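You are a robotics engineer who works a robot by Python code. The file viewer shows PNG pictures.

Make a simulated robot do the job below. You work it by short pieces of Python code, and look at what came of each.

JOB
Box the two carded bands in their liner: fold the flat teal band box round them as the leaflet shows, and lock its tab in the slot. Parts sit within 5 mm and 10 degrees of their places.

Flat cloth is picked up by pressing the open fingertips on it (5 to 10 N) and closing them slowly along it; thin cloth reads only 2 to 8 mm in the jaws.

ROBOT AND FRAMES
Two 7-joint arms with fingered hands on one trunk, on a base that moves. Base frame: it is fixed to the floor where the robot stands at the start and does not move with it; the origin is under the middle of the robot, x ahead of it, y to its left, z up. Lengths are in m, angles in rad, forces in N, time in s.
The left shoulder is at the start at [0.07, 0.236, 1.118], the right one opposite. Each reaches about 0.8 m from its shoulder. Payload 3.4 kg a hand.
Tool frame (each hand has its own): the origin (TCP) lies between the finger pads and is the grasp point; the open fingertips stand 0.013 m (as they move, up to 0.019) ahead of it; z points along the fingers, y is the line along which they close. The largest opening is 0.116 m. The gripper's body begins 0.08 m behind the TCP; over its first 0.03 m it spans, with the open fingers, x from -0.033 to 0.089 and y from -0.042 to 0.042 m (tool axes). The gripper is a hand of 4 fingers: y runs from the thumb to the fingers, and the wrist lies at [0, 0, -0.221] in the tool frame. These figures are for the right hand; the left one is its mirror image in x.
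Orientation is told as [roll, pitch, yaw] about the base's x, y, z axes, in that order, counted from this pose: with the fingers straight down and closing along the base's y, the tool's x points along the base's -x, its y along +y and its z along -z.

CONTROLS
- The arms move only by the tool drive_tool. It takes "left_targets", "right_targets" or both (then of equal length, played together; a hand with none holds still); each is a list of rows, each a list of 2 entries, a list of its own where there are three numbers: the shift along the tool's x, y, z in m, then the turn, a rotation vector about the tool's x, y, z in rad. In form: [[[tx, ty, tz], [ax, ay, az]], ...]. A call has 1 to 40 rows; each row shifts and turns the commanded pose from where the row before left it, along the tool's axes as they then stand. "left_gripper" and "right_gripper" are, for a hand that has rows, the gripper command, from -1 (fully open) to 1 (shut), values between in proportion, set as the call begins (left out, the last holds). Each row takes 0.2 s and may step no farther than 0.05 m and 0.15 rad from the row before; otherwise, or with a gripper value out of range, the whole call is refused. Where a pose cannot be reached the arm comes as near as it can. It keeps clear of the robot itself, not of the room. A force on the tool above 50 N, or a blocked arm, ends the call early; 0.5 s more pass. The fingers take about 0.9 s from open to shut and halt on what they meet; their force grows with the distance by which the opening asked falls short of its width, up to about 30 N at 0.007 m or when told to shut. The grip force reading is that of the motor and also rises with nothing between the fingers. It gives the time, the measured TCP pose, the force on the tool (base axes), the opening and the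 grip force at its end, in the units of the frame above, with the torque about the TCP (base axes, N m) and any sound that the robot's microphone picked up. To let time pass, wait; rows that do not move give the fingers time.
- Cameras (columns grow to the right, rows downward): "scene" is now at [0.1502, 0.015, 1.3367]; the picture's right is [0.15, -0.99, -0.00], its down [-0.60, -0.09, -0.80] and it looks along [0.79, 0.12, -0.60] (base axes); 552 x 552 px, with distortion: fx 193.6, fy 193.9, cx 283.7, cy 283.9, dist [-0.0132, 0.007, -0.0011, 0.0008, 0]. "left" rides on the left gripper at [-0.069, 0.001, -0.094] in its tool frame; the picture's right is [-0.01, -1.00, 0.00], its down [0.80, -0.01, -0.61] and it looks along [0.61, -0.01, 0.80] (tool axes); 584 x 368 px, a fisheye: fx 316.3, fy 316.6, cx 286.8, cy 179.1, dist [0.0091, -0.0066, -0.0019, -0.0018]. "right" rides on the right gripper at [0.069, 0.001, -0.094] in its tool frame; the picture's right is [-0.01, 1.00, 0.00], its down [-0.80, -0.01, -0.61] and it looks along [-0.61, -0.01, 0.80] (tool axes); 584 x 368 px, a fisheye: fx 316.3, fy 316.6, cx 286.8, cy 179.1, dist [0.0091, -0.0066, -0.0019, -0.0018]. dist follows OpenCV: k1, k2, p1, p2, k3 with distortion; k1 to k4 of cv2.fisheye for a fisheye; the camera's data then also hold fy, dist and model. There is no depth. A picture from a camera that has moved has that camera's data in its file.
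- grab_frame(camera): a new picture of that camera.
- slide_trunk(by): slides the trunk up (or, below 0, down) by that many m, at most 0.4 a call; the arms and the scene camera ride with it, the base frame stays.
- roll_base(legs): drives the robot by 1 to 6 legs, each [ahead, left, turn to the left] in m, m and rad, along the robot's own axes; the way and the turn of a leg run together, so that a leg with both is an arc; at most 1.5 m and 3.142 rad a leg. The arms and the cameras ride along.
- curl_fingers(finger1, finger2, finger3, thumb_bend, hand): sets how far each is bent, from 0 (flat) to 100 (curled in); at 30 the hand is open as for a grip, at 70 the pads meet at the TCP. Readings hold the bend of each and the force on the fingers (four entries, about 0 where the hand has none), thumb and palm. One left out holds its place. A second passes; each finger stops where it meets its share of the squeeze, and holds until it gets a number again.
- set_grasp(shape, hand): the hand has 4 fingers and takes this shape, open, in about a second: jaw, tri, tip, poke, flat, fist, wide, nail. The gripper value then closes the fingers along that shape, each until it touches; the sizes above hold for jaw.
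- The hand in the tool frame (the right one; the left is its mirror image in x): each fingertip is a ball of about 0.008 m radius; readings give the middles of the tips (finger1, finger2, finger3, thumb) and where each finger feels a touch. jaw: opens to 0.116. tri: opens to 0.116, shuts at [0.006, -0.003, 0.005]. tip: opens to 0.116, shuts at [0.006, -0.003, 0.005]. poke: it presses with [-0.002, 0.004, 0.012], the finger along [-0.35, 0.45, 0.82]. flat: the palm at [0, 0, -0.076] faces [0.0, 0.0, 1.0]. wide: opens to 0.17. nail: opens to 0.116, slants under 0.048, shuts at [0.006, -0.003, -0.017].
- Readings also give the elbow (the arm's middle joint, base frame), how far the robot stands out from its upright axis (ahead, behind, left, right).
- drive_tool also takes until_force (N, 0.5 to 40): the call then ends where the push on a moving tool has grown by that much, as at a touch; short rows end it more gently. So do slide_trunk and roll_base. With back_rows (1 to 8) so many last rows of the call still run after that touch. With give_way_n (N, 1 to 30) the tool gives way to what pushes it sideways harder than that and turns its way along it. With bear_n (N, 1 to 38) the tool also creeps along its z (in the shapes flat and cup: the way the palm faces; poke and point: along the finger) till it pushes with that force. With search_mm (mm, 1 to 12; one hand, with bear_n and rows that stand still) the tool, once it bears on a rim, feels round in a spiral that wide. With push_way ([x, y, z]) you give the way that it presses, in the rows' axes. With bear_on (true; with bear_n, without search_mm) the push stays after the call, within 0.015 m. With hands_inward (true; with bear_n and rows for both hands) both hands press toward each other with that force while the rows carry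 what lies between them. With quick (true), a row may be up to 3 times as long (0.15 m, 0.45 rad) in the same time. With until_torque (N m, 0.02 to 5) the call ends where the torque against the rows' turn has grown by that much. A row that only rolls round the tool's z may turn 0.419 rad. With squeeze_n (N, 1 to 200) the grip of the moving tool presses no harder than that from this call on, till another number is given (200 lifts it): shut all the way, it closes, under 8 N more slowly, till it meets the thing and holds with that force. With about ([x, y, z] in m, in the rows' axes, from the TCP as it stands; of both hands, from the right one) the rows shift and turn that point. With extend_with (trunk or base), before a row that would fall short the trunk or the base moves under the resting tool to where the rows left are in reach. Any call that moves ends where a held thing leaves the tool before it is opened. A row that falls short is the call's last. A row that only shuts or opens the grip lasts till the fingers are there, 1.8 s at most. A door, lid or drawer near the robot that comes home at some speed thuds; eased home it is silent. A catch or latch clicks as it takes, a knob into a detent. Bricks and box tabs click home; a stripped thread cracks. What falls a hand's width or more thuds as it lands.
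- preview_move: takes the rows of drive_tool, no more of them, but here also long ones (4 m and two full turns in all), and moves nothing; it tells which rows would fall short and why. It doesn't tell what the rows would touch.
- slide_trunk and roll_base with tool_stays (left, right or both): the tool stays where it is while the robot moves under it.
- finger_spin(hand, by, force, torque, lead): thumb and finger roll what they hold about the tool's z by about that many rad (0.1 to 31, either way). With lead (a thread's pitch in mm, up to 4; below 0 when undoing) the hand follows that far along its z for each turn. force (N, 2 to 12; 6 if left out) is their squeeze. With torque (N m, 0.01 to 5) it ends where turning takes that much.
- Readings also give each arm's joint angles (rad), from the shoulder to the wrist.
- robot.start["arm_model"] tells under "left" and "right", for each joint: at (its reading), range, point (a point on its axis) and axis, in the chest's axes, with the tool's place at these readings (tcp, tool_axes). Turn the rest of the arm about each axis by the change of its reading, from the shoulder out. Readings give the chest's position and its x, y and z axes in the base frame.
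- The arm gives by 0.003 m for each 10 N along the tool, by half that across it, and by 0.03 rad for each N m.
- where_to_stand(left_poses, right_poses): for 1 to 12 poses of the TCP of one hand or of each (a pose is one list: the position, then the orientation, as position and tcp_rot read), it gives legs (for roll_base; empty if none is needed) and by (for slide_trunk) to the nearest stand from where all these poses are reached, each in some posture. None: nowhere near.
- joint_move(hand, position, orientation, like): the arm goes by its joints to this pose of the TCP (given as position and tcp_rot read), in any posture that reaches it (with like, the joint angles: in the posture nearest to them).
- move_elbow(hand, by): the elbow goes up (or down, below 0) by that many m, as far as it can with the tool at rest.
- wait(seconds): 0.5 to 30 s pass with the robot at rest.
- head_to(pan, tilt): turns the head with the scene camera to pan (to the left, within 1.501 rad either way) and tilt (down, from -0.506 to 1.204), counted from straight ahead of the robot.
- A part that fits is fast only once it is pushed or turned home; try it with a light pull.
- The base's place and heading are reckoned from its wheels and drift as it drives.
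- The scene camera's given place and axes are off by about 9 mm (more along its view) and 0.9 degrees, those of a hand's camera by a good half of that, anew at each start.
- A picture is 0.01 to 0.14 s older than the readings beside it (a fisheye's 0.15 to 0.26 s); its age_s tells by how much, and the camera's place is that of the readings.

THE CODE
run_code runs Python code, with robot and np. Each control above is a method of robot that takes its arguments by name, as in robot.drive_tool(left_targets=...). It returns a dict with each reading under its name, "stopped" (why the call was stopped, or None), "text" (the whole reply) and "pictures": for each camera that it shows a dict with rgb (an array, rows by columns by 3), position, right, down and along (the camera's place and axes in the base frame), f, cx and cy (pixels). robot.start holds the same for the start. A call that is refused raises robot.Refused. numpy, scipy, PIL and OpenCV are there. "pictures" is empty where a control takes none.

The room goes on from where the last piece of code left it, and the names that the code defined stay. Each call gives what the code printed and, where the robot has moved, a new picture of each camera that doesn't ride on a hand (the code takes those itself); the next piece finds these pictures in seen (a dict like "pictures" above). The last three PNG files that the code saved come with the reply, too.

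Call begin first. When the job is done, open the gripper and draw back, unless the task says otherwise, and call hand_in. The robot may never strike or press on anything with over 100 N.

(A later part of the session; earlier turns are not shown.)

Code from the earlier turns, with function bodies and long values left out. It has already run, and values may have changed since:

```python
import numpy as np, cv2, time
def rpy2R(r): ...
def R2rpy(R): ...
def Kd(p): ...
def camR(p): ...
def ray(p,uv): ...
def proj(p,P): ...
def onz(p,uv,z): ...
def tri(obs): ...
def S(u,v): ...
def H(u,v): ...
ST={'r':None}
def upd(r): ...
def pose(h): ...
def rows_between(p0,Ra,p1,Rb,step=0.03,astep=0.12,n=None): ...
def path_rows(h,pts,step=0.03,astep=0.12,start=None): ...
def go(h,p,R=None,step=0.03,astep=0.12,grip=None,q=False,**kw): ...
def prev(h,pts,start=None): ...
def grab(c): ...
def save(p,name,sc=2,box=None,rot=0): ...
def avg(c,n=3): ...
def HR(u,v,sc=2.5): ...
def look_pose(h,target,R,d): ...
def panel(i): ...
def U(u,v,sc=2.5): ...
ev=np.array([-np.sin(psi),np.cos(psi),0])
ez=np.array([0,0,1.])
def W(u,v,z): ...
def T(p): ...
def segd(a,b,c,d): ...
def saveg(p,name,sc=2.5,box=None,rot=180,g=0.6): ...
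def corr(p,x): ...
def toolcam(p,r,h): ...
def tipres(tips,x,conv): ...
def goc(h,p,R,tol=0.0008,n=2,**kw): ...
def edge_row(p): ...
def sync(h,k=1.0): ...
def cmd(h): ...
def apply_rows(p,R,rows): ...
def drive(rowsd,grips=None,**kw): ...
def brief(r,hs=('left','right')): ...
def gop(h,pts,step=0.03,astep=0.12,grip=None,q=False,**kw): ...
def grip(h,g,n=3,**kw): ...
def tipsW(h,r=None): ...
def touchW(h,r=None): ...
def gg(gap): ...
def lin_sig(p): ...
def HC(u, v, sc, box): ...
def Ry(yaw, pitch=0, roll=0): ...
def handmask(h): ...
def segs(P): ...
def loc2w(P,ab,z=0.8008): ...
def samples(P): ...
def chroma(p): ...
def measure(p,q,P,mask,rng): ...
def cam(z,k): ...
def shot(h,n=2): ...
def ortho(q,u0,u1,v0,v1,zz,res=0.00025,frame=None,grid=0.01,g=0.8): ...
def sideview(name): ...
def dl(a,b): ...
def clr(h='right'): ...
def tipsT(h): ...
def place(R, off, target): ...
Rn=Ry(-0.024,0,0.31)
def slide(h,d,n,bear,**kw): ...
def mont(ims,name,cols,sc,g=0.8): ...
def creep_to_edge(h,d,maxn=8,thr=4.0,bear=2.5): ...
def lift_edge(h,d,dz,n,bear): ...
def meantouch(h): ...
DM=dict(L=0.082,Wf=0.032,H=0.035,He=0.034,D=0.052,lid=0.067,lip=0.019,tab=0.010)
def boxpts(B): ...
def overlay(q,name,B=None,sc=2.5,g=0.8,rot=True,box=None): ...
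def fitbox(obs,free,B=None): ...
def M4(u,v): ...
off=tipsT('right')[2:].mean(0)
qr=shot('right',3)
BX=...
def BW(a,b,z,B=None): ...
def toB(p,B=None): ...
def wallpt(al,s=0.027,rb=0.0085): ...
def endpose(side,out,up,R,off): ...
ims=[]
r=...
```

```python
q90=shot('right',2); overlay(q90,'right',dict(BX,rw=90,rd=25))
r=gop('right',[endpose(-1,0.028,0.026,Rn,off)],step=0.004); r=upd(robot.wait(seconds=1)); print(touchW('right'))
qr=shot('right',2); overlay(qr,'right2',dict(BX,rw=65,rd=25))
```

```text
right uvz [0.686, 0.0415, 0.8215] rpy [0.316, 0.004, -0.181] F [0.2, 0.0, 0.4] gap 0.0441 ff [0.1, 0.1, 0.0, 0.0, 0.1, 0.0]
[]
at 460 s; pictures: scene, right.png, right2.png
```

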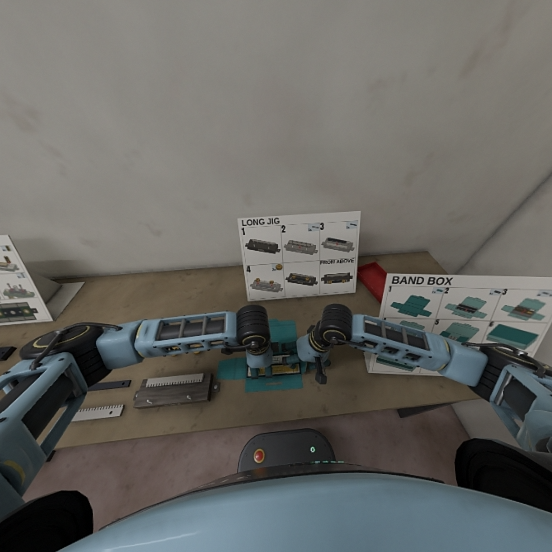

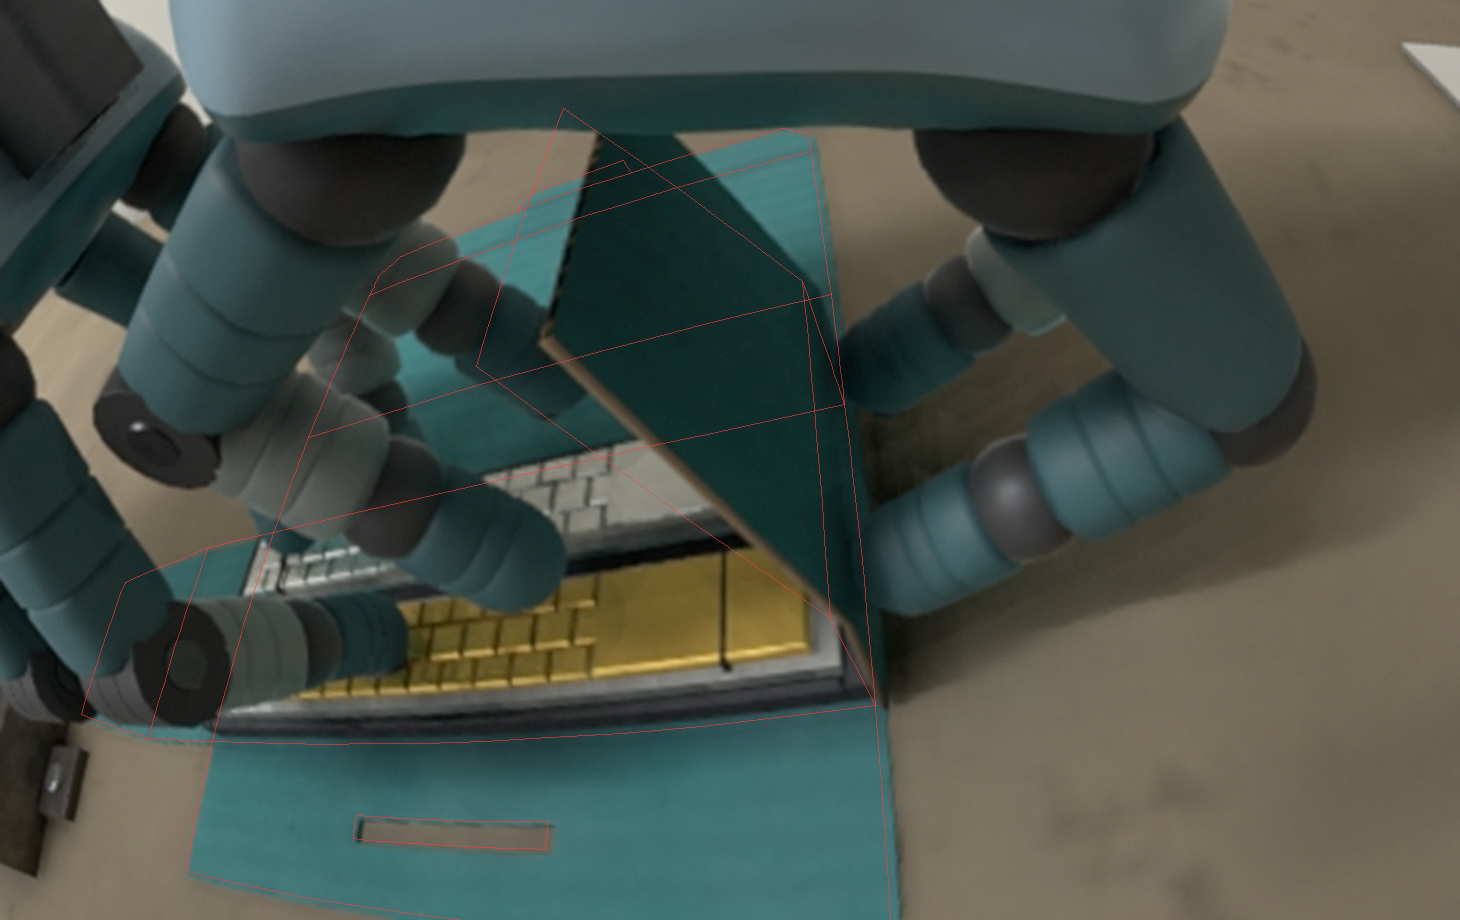

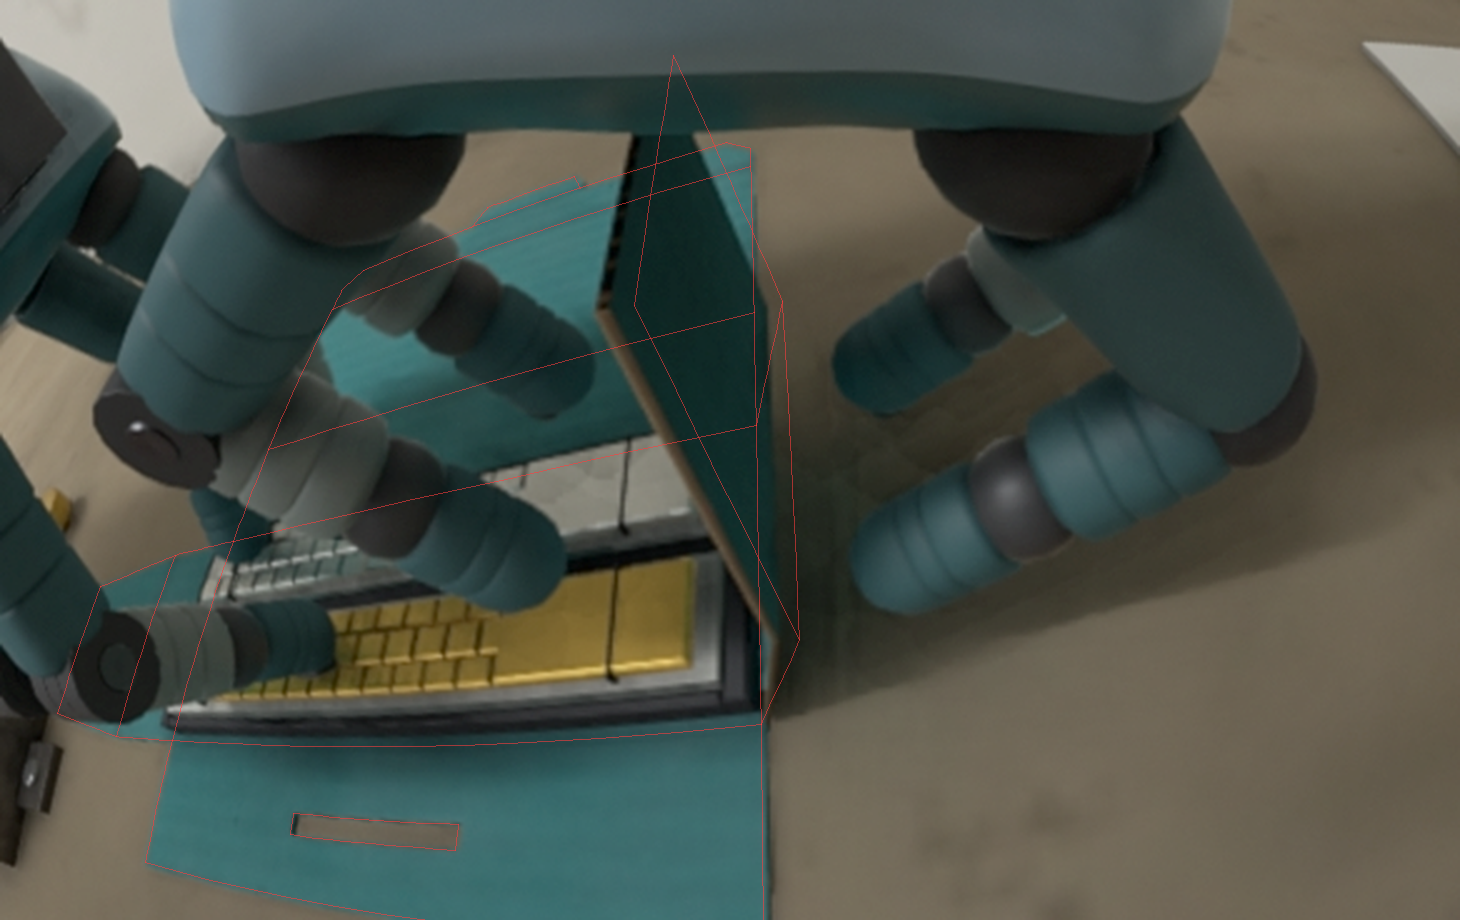

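```python
DM['L']=0.0828
B1=fitbox([(q90,'rf0',HR(882,704)),(q90,'rf1',HR(845,620)),(q90,'rf2',HR(545,340)),(q90,'rs0',HR(552,825)),(q90,'ls0',HR(360,817))],['cu','cv','rd','rw'],dict(BX,rw=85,rd=20))
B2=fitbox([(qr,'rf0',HR(766,720)),(qr,'rf1',HR(775,635)),(qr,'rf2',HR(602,305)),(qr,'rs0',HR(462,824)),(qr,'ls0',HR(295,815))],['cu','cv','rd','rw'],dict(BX,rw=70,rd=20))
```

```text
{'cu': 0.6883, 'cv': 0.1203, 'rd': 19.5221, 'rw': 88.4585} res [-1.  -1.8 -1.8 -0.4  2.3  3.4  0.6 -0.4  0.8 -1. ]
{'cu': 0.6892, 'cv': 0.1207, 'rd': 18.3484, 'rw': 71.4518} res [-0.3 -1.4 -0.8 -1.1  0.5  1.9  1.1 -0.1  0.2  0.8]
at 460 s; pictures: none, as the robot has not moved
```

```python
BX.update(rw=71,rd=19,cv=0.1205,cu=0.6888)
def endpose(side,out,up,R,off): return (place(R,off,BW(0,side*(0.0828+out),up)),R)
r=gop('right',[endpose(-1,*wallpt(85,rb=0.008),Rn,off)],step=0.004,q=True)
r=gop('right',[endpose(-1,*wallpt(109,s=0.026,rb=0.0075),Rn,off)],step=0.001,until_force=3.0); print(touchW('right')); brief(r,['left'])
q90=shot('right',2); overlay(q90,'right',dict(BX,rw=105,rd=19))
r=gop('right',[endpose(-1,0.024,0.026,Rn,off)],step=0.004); r=upd(robot.wait(seconds=1))
qr=shot('right',2); overlay(qr,'right2',dict(BX,rw=88,rd=19))
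```

```text
STOPPED: stopped in row 12 (right hand): the force on the tool changed by as much as was asked; the
right uvz [0.6876, 0.0651, 0.8215] rpy [0.312, 0.0, -0.183] F [-1.0, -1.5, -0.5] gap 0.045 ff [0.0, 0.1, 1.0, 0.0, 0.9, 0.0]
[None, None, [0.7052, 0.0402, 0.8254], [0.6678, 0.0426, 0.8255]]
STOPPED: stopped in row 12 (right hand): the force on the tool changed by as much as was asked; the
left uvz [0.6899, 0.15, 0.8265] rpy [0.0, 0.003, 1.383] F [-0.4, 1.1, 14.9] gap 0.0157 ff [2.9, 4.7, 0.2, 0.1, 7.0, 0.1]
right uvz [0.6871, 0.047, 0.8213] rpy [0.309, -0.001, -0.182] F [0.0, -0.4, 0.7] gap 0.0444 ff [0.0, 0.1, 0.1, 0.0, 0.0, 0.0]
at 467 s; pictures: scene, right.png, right2.png
```

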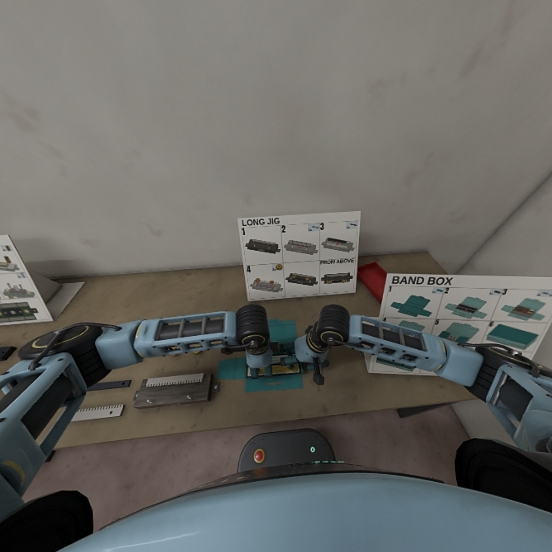

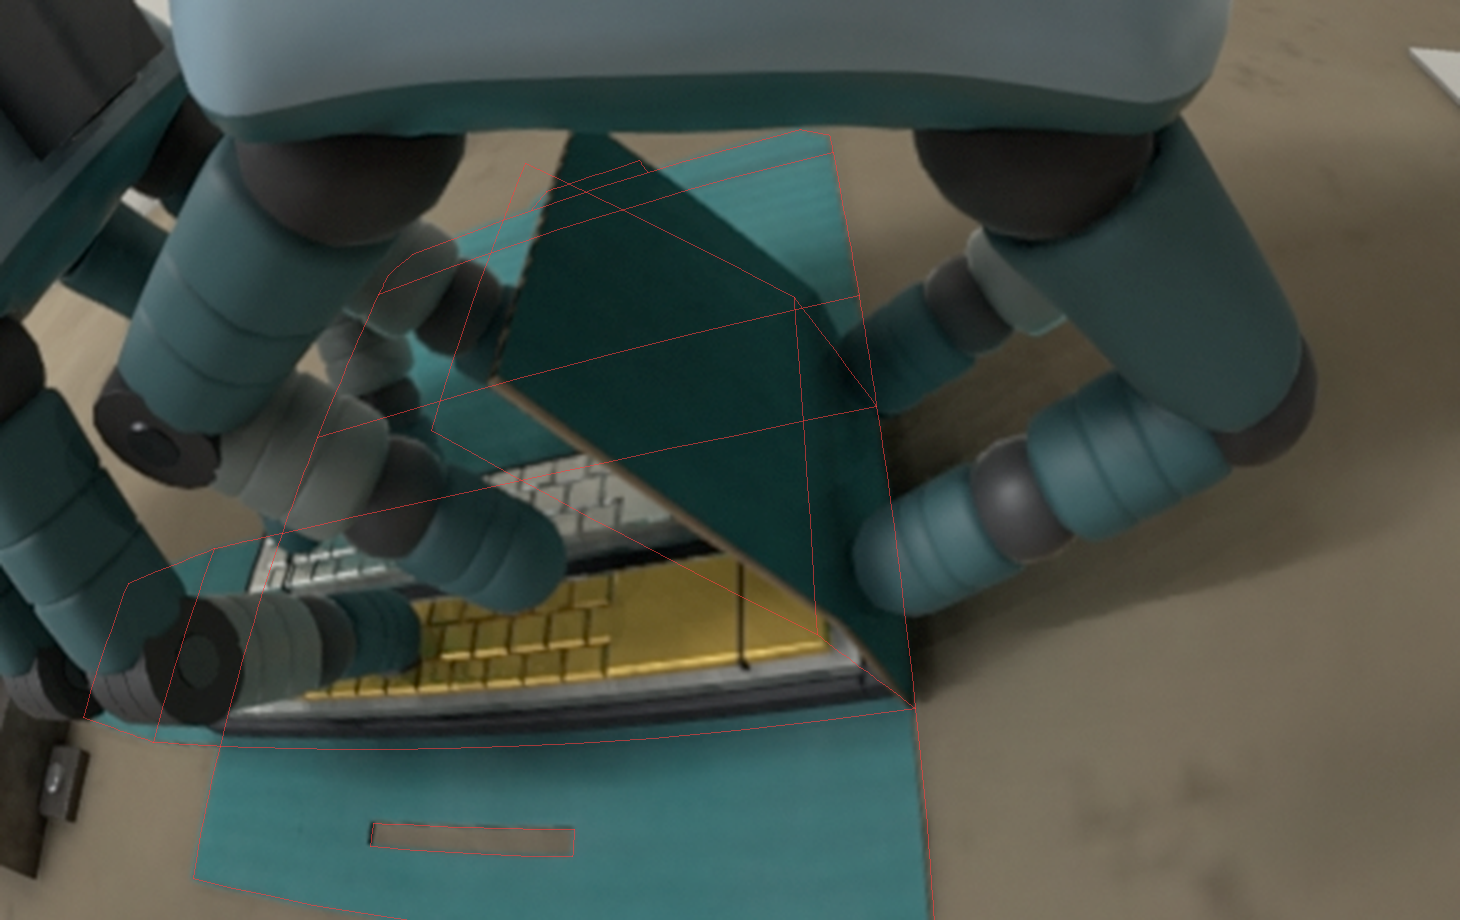

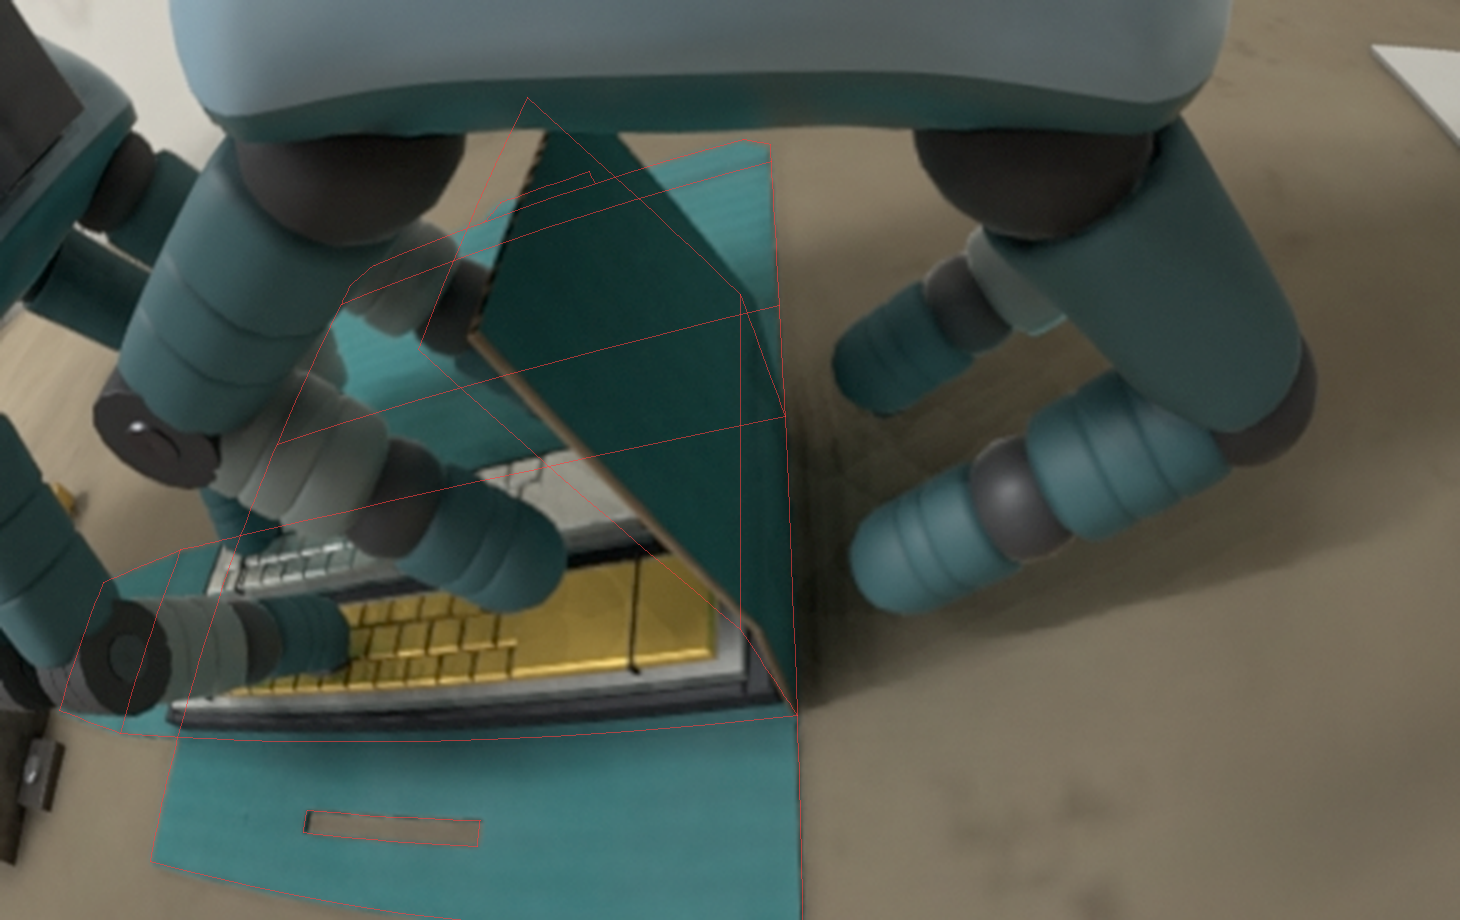

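```python
BX.update(rw=83,rd=19)
p,R=cmd('right')
r=go('right',p+[0,0,0.075],R,step=0.008,until_force=4)
p,R=pose('left'); sync('left')
r=gop('left',[(p+[0,0,0.02],R),(W(0.69,0.27,0.90),Ry(np.pi/2,0.2))],step=0.015,q=True)
r=upd(robot.set_grasp(shape='jaw',hand='right'))
Rh=Ry(np.pi/2+BX['yaw'])
r=gop('right',[(BW(0.010,-0.06,0.125),Ry(0.7)),(BW(0.010,-0.035,0.12),Rh),(BW(0.010,-0.035,0.03),Rh)],step=0.015); clr()
ql=shot('left',2); overlay(ql,'left'); qr=shot('right',2); overlay(qr,'right')
```

```text
right uvz [0.6854, 0.0466, 0.8961] rpy [0.309, -0.001, -0.183] F [0.1, 0.6, 0.3] gap 0.0444 ff [0.0, 0.0, 0.0, 0.0, 0.1, 0.1]
right uvz [0.6984, 0.0875, 0.833] rpy [0.003, 0.005, 1.38] F [-0.4, 0.0, 0.2] gap 0.1158 ff [0.0, 0.0, 0.0, 0.0, 0.0, 0.1]
elbow [ 0.646 -0.213  1.074] wrist [0.699 0.089 1.054] to leaflet: forearm 0.116 hand 0.244 cam 0.185
at 480 s; pictures: scene, left.png, right.png
```

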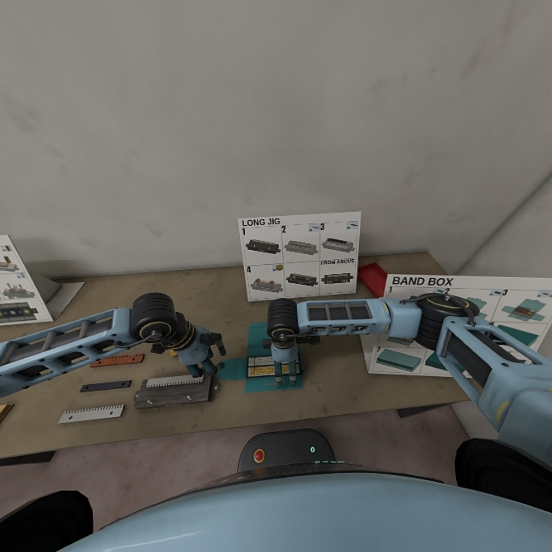

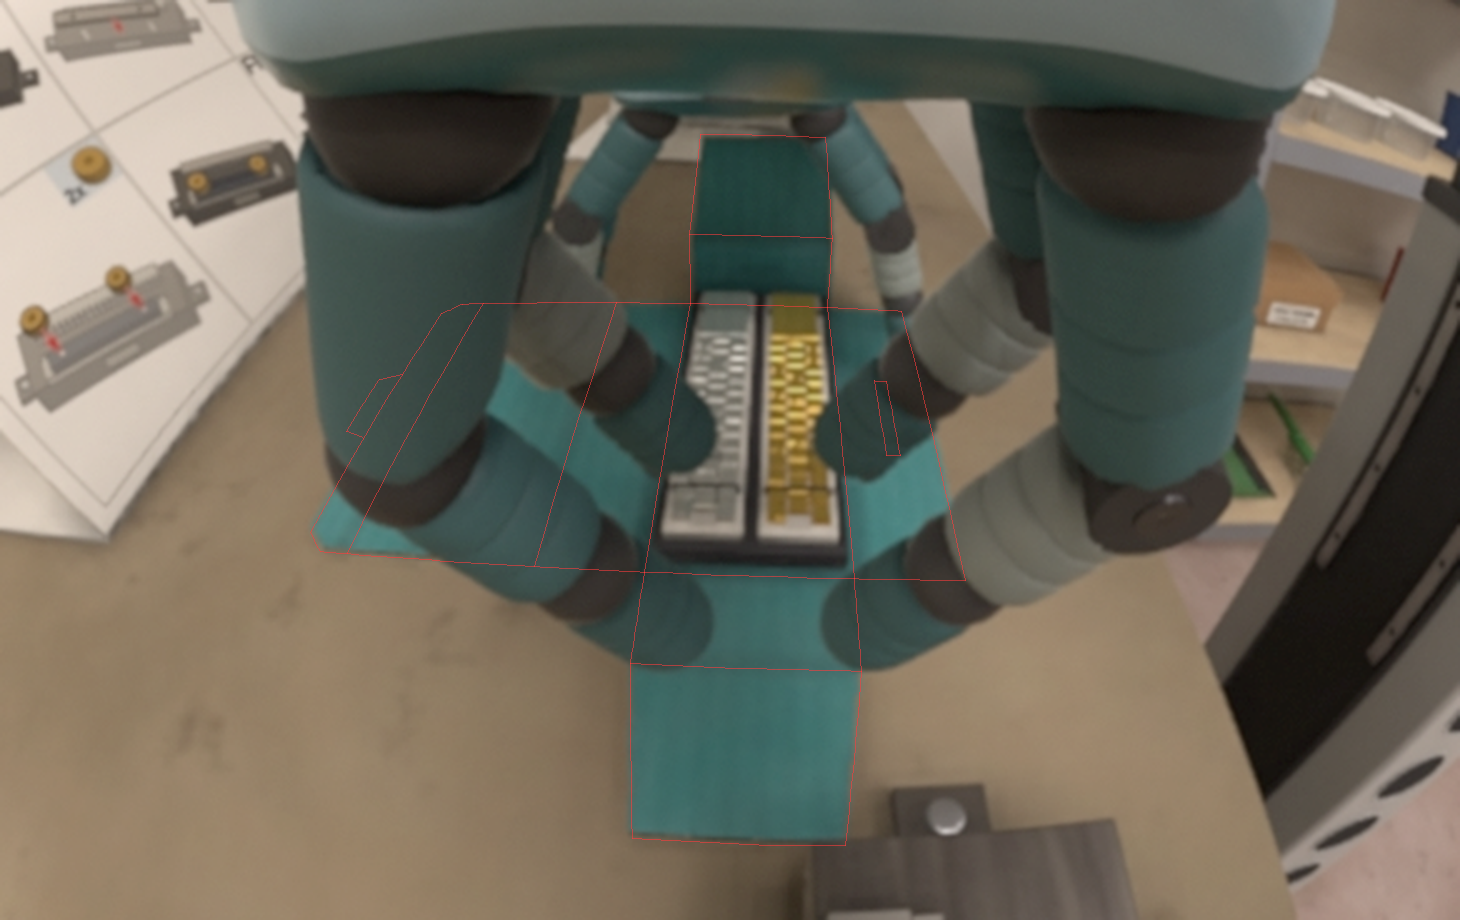

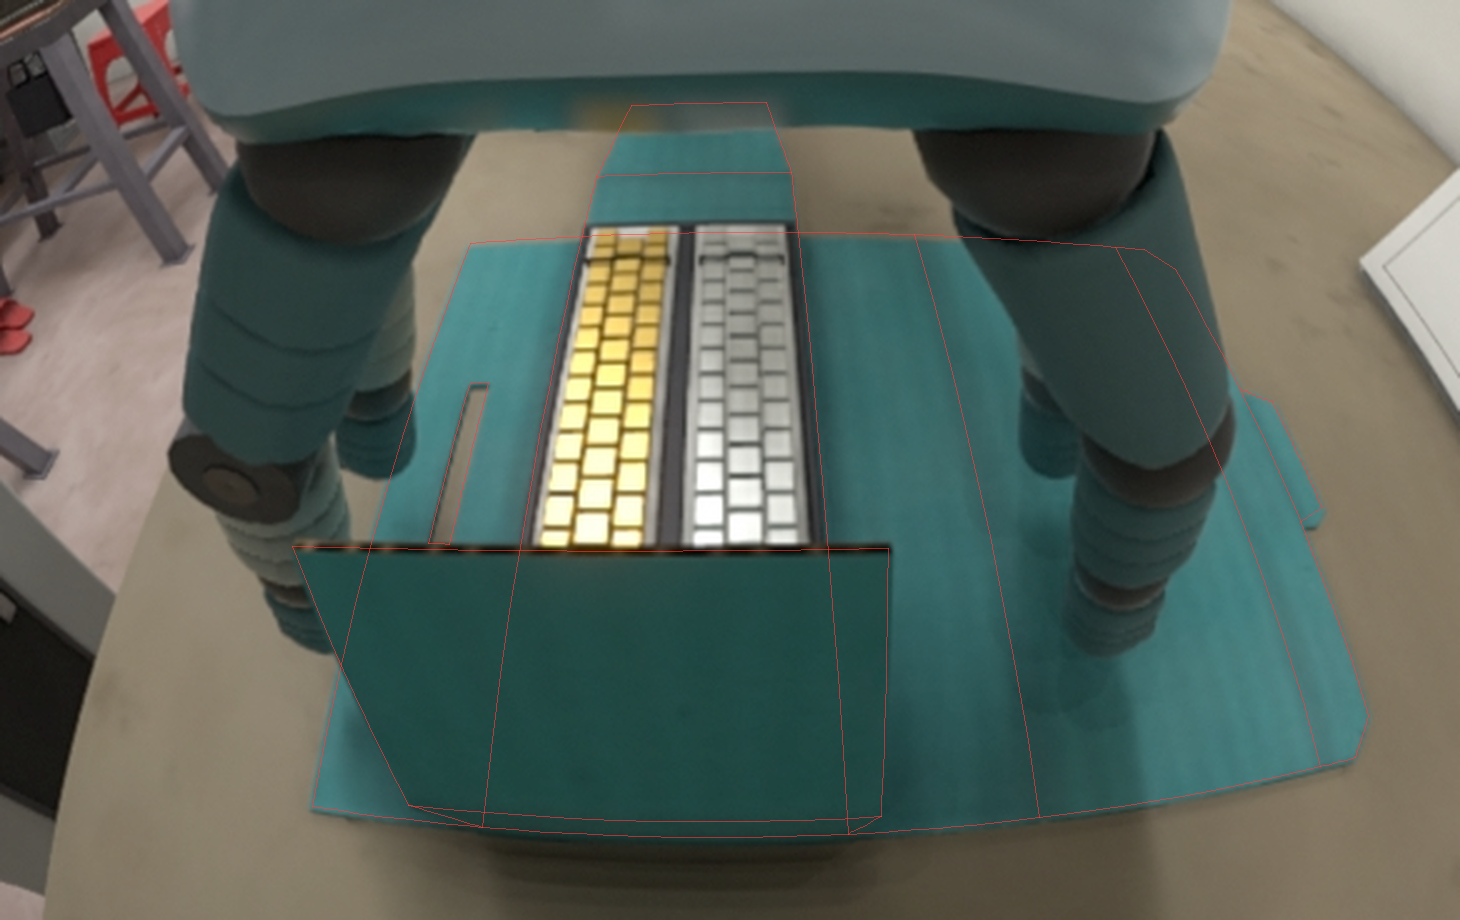

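```python
r=go('right',BW(0.010,-0.035,0.008),Rh,step=0.002,until_force=2.5); print(touchW('right'))
r=grip('right',-1,n=5,bear_n=7); brief(r,['right'])
p0=pose('right')[0]
r=slide('right',-0.070*ev,24,7); brief(r,['right']); clr()
BX['cv']+=T(pose('right')[0]-p0)[1]; BX['cu']+=T(pose('right')[0]-p0)[0]
r=grip('right',-1,n=6,bear_n=12,bear_on=True); brief(r,['right'])
qr=shot('right',2); overlay(qr,'right')
```

```text
STOPPED: stopped in row 12 (right hand): the force on the tool changed by as much as was asked; the
right uvz [0.6984, 0.0853, 0.8137] rpy [0.001, 0.005, 1.38] F [0.2, 0.2, 0.4] gap 0.1154 ff [0.0, 0.1, 0.4, 0.0, 0.4, 0.0]
[None, None, [0.7644, 0.1021, 0.8014], [0.7632, 0.0641, 0.8014]]
right uvz [0.6992, 0.0863, 0.8129] rpy [-0.001, 0.003, 1.382] F [-0.02, 0.03, 4.97] gap 0.1153 ff [2.9, 1.0, 2.9, 0.1, 1.1, 0.0]
right uvz [0.6993, 0.0175, 0.8133] rpy [-0.001, -0.001, 1.382] F [0.23, 3.34, 7.69] gap 0.1159 ff [2.2, 1.6, 1.1, 0.0, 2.1, 0.0]
elbow [ 0.619 -0.275  1.081] wrist [0.699 0.017 1.034] to leaflet: forearm 0.115 hand 0.175 cam 0.112
right uvz [0.6998, 0.0171, 0.8128] rpy [-0.001, -0.002, 1.382] F [1.05, 3.35, 10.48] gap 0.1158 ff [3.5, 2.7, 3.7, 0.1, 2.4, 0.0]
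at 492 s; pictures: scene, right.png
```

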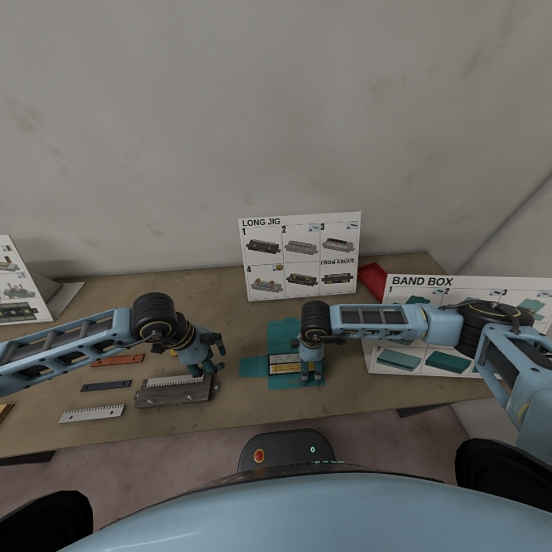

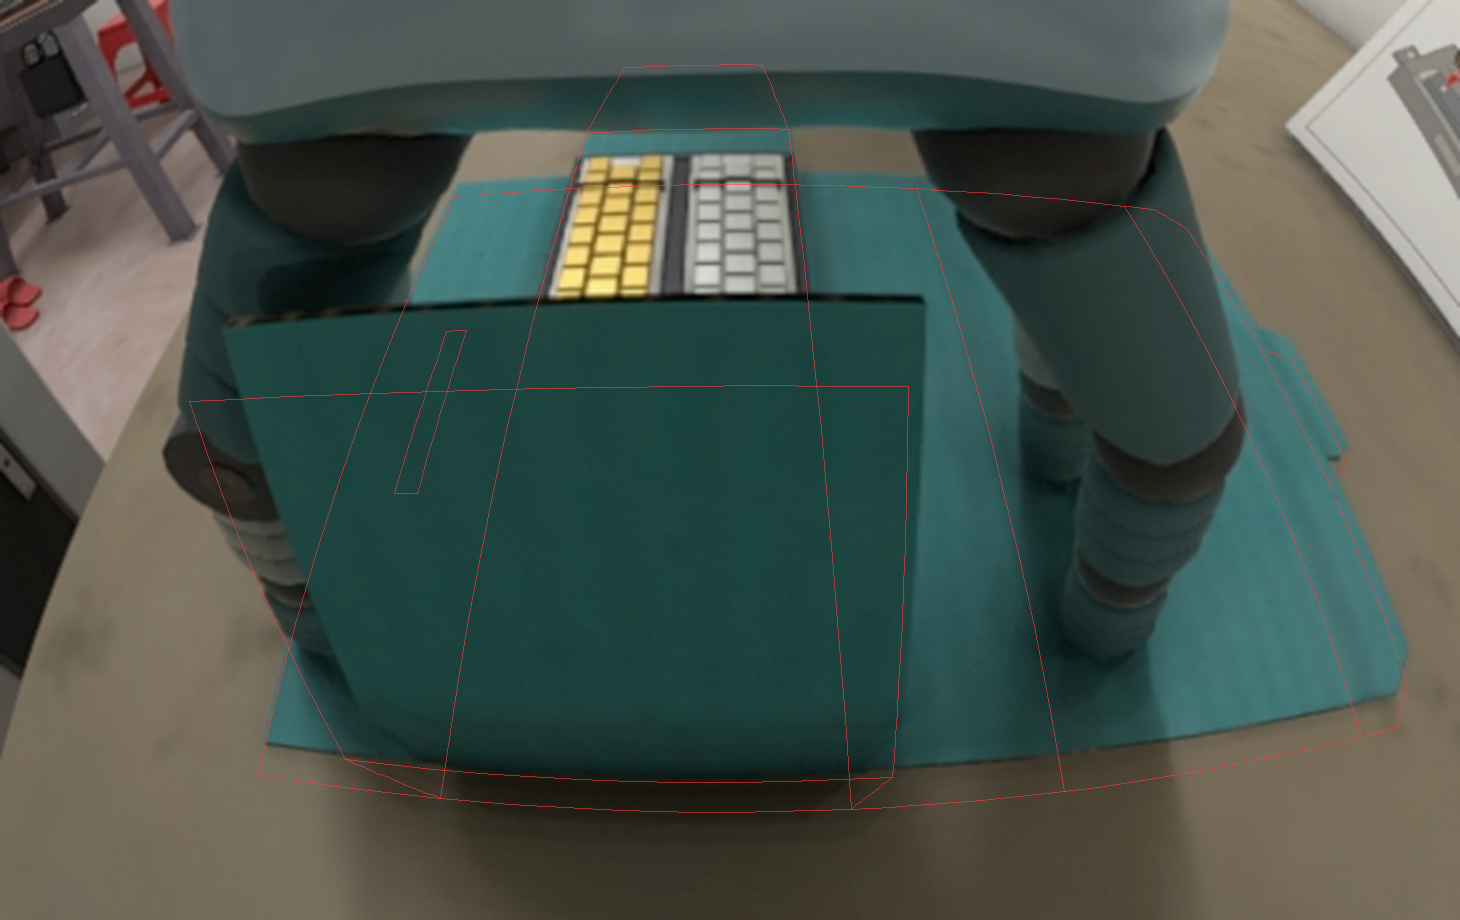

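```python
print('jig',[T(onz(ql,HR(*a),0.828)).round(3) for a in [(805,845),(1115,820)]],T(onz(ql,HR(892,790),0.805)).round(3))
BX=fitbox([(qr,'rF',HR(265,745)),(qr,'lF',HR(457,183)),(qr,'rB4',HR(1397,694)),(qr,'rf2',HR(224,322)),(qr,'rb2',HR(924,299))],['cu','cv','yaw','rd'])
r=upd(robot.set_grasp(shape='nail',hand='left')); r=grip('left',gg(0.045),n=5,squeeze_n=10)
RnL=Ry(np.pi+BX['yaw'],0,0.31); offL=tipsT('left')[2:].mean(0); print(offL)
pts=[(W(0.69,0.23,0.88),Ry(2.4,0,0.15)),endpose(1,0.086+0.012,0.06,RnL,offL),endpose(1,0.086+0.012,0.025,RnL,offL)]
print(prev('left',pts))
r=gop('left',pts,step=0.015); print(tipsW('left').round(4))
ql=shot('left',2); overlay(ql,'left')
```

```text
jig [array([0.68 , 0.3  , 0.828]), array([0.611, 0.3  , 0.828])] [0.656 0.277 0.805]
{'cu': 0.6912, 'cv': 0.0567, 'yaw': -0.0419, 'rd': 22.1557} res [-1.7  1.2 -5.3 -0.7 -3.9  8.7 -7.6 -3.2  8.1 -7.2]
[ 0.00015 -0.02735 -0.015  ]
every row is in reach
left fingertips at the last pose, as now bent (base frame): [[0.698, 0.075, 0.842], [0.736, 0.068, 0.842], [0.746, 0.12, 0.824], [0.709, 0.127, 0.826]]
left uvz [0.6964, 0.2051, 0.8174] rpy [0.314, 0.0, 2.941] F [0.2, -0.3, -0.2] gap 0.0441 ff [0.0, 0.1, 0.1, 0.1, 0.0, 0.0]
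[[0.6763 0.1839 0.8395]
 [0.7145 0.1832 0.8397]
 [0.7171 0.2353 0.8224]
 [0.6786 0.236  0.824 ]]
at 501 s; pictures: scene, left.png
```

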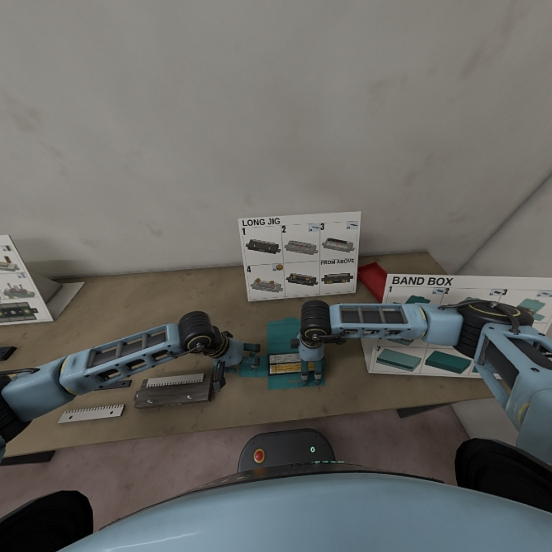

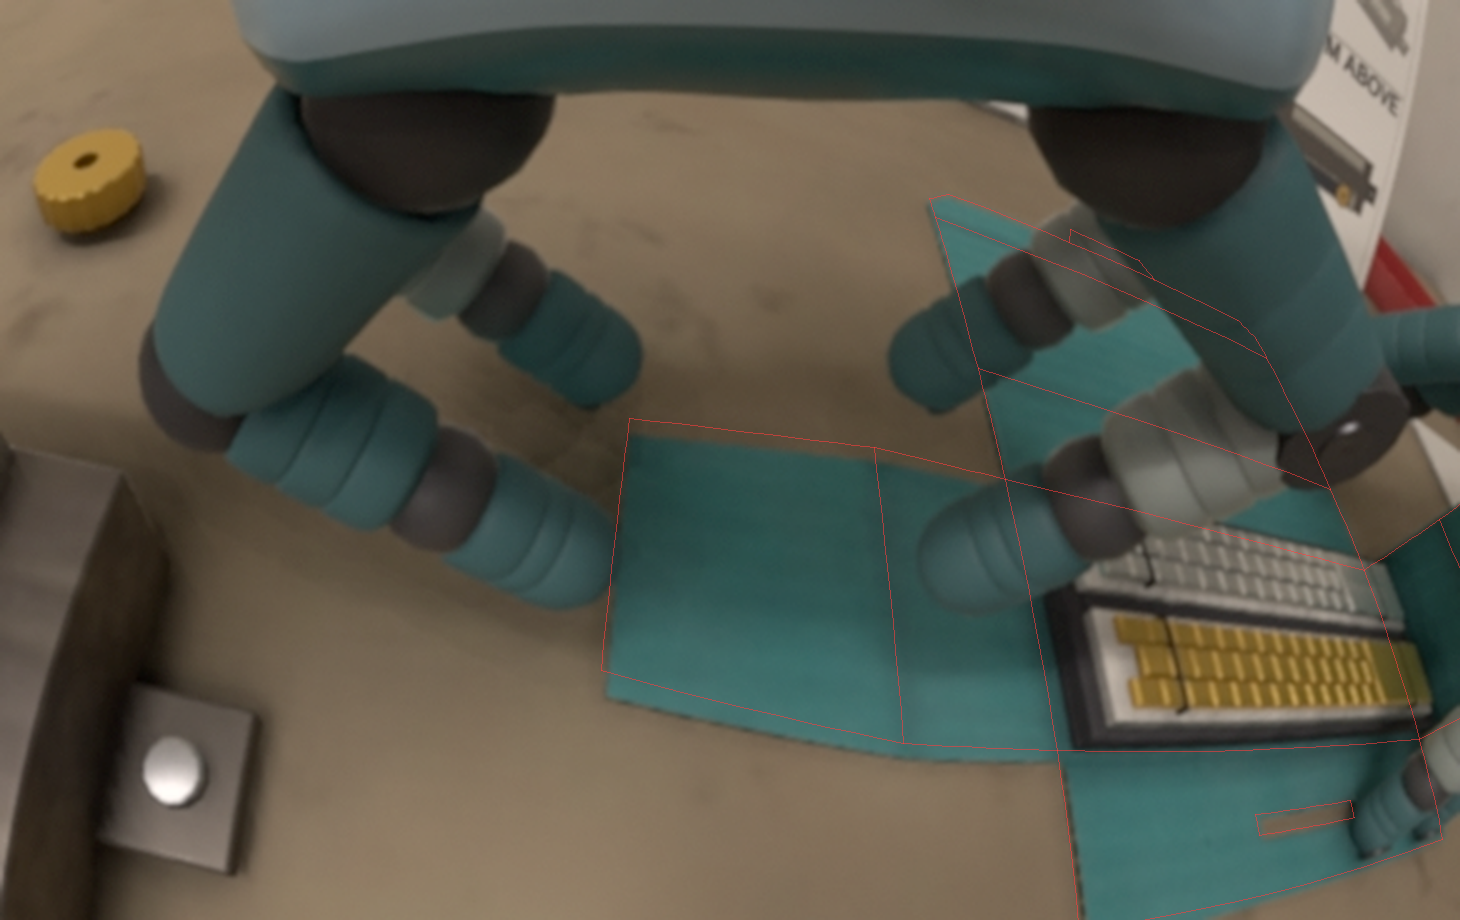

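```python
BX=fitbox([(ql,'lf2',HR(605,697)),(ql,'lb2',HR(628,433)),(ql,'lf0',HR(1062,763)),(ql,'lf1',HR(905,760)),(ql,'rF',HR(1440,838)),(ql,'lB3',HR(928,203))],['cu','cv','yaw'],dict(BX,rd=19))
RnL=Ry(np.pi+BX['yaw'],0,0.31)
r=gop('left',[endpose(1,0.086+0.010,0.018,RnL,offL)],step=0.004,q=True)
r=gop('left',[endpose(1,0.086+0.010,0.004,RnL,offL)],step=0.001,until_force=2); print(touchW('left'))
db=BW(0,1,0)-BW(0,0,0); da=BW(1,0,0)-BW(0,0,0)
r=slide('left',-0.003*db,2,3); brief(r); print(touchW('left'))
r=creep_to_edge('left',-db,maxn=7,thr=3.3,bear=2.5)
ims=[avg('left',1)['rgb'][::-1,::-1][110:350,150:520]]
for k in range(2):
    r=lift_edge('left',-db,0.004,6,4); brief(r); print(touchW('left'))
    ims.append(avg('left',1)['rgb'][::-1,::-1][110:350,150:520])
mont(ims,'m',2,2)
```

```text
{'cu': 0.6898, 'cv': 0.0565, 'yaw': -0.0269} res [ 0.7  1.   0.4 -0.4  0.  -0.2 -1.6 -0.3 -1.7 -0.5  0.8  0.6]
STOPPED: stopped in row 12 (left hand): the force on the tool changed by as much as was asked; the 
left uvz [0.6943, 0.2041, 0.8032] rpy [0.308, -0.001, 2.957] F [-0.7, -0.2, 2.9] gap 0.0441 ff [0.0, 0.0, 0.8, 0.1, 1.5, 0.0]
[None, None, [0.7146, 0.2306, 0.7995], [0.6735, 0.2319, 0.8]]
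left uvz [0.6944, 0.2031, 0.8042] rpy [0.306, 0.001, 2.955] F [0.87, 1.16, 3.68] gap 0.0449 ff [0.1, 0.0, 2.2, 0.0, 1.8, 0.1]
right uvz [0.6994, 0.0177, 0.8128] rpy [-0.001, 0.001, 1.384] F [-0.02, 1.65, 12.26] gap 0.1155 ff [4.0, 2.0, 2.9, 0.0, 2.8, 0.0]
[None, None, [0.7137, 0.23, 0.8001], [0.6729, 0.2302, 0.8014]]
  push 0.8 Fz 2.7 [0.6934 0.1999 0.8033] [0.0, 0.0, 0.3, 0.1]
  push 0.6 Fz 2.26 [0.694  0.1983 0.8042] [0.0, 0.0, 0.6, 0.0]
  push 2.1 Fz 2.86 [0.6944 0.1968 0.8046] [0.1, 0.0, 3.4, 0.1]
  push 4.5 Fz 3.2 [0.6945 0.1964 0.8049] [0.0, 0.0, 5.3, 0.0]
left uvz [0.6937, 0.1968, 0.8059] rpy [0.309, -0.003, 2.957] F [1.7, 3.0, 0.8] gap 0.0444 ff [0.0, 0.0, 2.2, 0.0, 1.5, 0.1]
right uvz [0.6997, 0.0173, 0.8128] rpy [0.001, 0.001, 1.382] F [-0.2, -0.9, 12.7] gap 0.1147 ff [3.2, 3.4, 3.7, 0.0, 1.9, 0.2]
[None, None, [0.7156, 0.2234, 0.804], [0.6803, 0.225, 0.8037]]
left uvz [0.6932, 0.1973, 0.8115] rpy [0.309, -0.003, 2.959] F [-0.2, 3.1, 0.8] gap 0.0446 ff [0.0, 0.0, 1.8, 0.1, 1.7, 0.0]
right uvz [0.6995, 0.0174, 0.8129] rpy [-0.001, 0.001, 1.384] F [0.0, 0.0, 11.5] gap 0.1162 ff [3.1, 3.5, 2.8, 0.0, 2.9, 0.0]
[None, None, [0.7136, 0.2238, 0.8075], [0.6797, 0.2261, 0.8093]]
at 513 s; pictures: scene, m.png
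```

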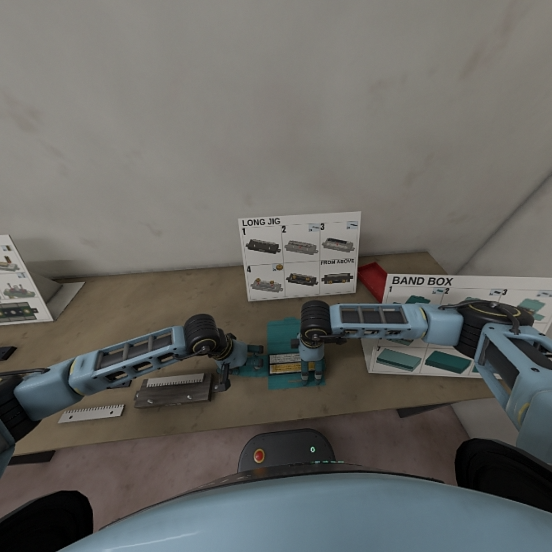

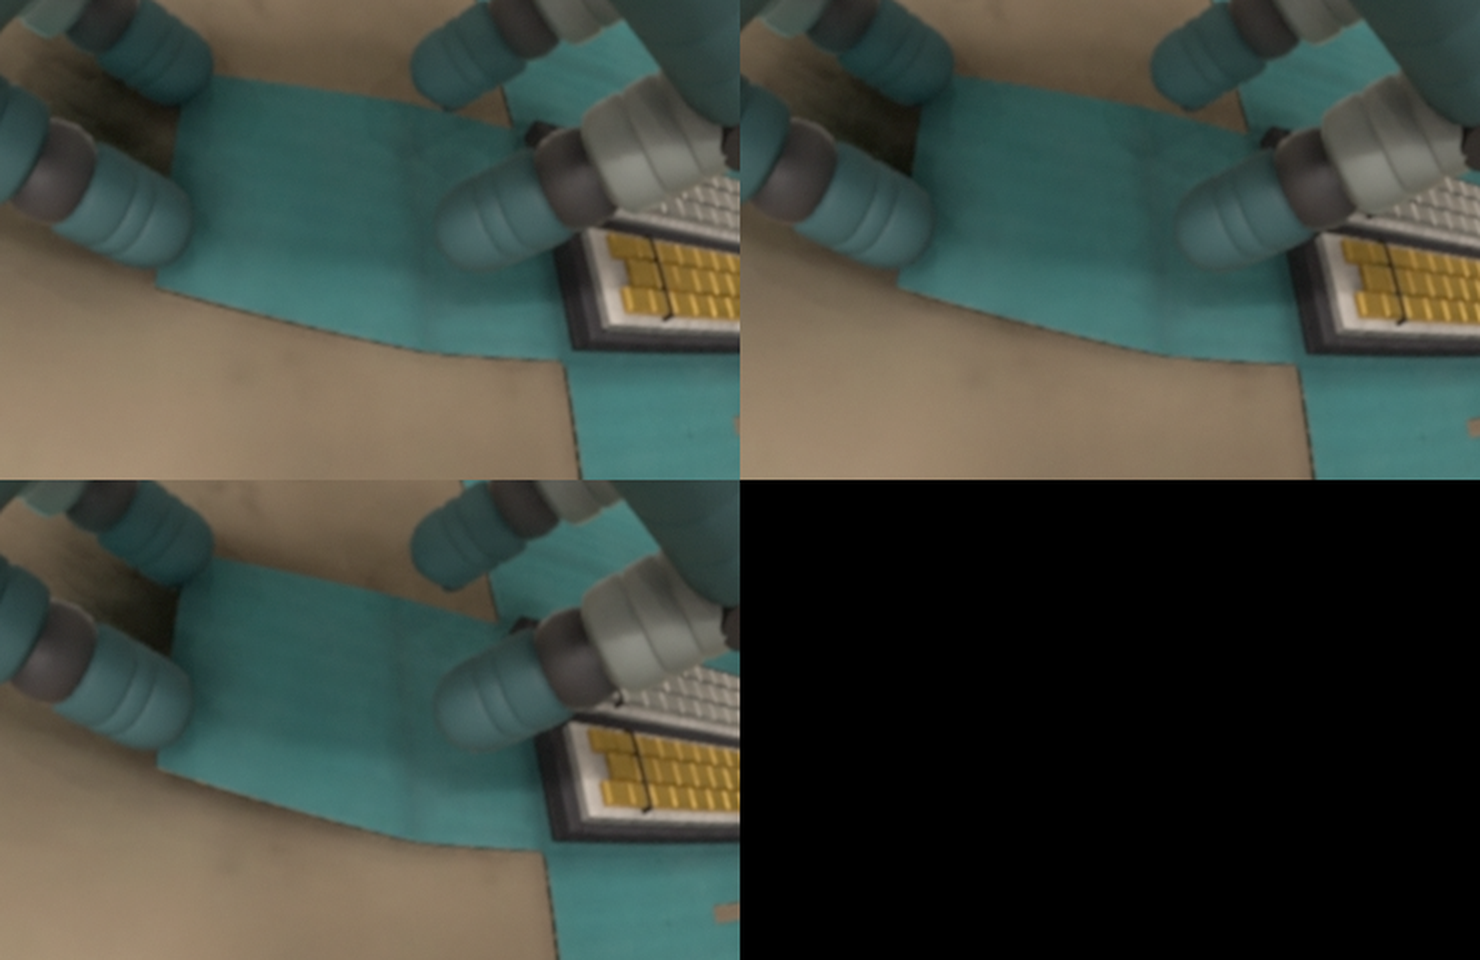

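```python
def arc_lift(h,hinge,din,Rad,thmax,bear=2.5,ds=0.0065,rotfrom=0.2,crop=None):
    ims=[]; last=None
    for k in range(14):
        ts=[x for x in ST['r'].get(h+'_touch',[]) if x]
        if not ts: print('lost'); break
        tt=np.mean(ts,0); p,R=pose(h); t=p+R@tt
        th=np.arctan2(t[2]-hinge[2],-(t-hinge)@din)
        if th>thmax: break
        dth=ds/Rad; thm=th+dth/2
        d=din*np.cos(thm)-ez*np.sin(thm); up=din*np.sin(thm)+ez*np.cos(thm)
        ax=np.cross(ez,din); rot=ax*dth*(1.0 if th>rotfrom else 0)
        p,R=cmd(h); n=6
        r=drive({h:[[(R.T@up*ds/n).tolist(),(R.T@rot/n).tolist()]]*n},bear_n=bear,push_way=(R.T@d).tolist(),about=tt.tolist())
        print(round(np.degrees(th)),r[h+'_contact_force'],r[h+'_tcp_rot'],touchW(h))
        if crop: ims.append(avg(h,1)['rgb'][::-1,::-1][crop[0]:crop[1],crop[2]:crop[3]])
        if r['stopped']: print(r['stopped']); break
    return ims
ims=arc_lift('left',BW(0,0.117,0),-db,0.052,0.85,crop=(110,368,150,520))
mont(ims,'m',3,1.4)
```

```text
8 [0.3, 3.0, -0.2] [0.309, -0.001, 2.957] [None, None, [0.7151, 0.2227, 0.8144], [0.672, 0.2244, 0.8158]]
16 [1.3, 3.3, 0.8] [0.187, 0.002, 2.96] [None, None, [0.7143, 0.2213, 0.8203], [0.6706, 0.2222, 0.8195]]
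22 [0.1, -0.5, 0.7] [0.06, 0.004, 2.956] []
lost
at 518 s; pictures: scene, m.png
```

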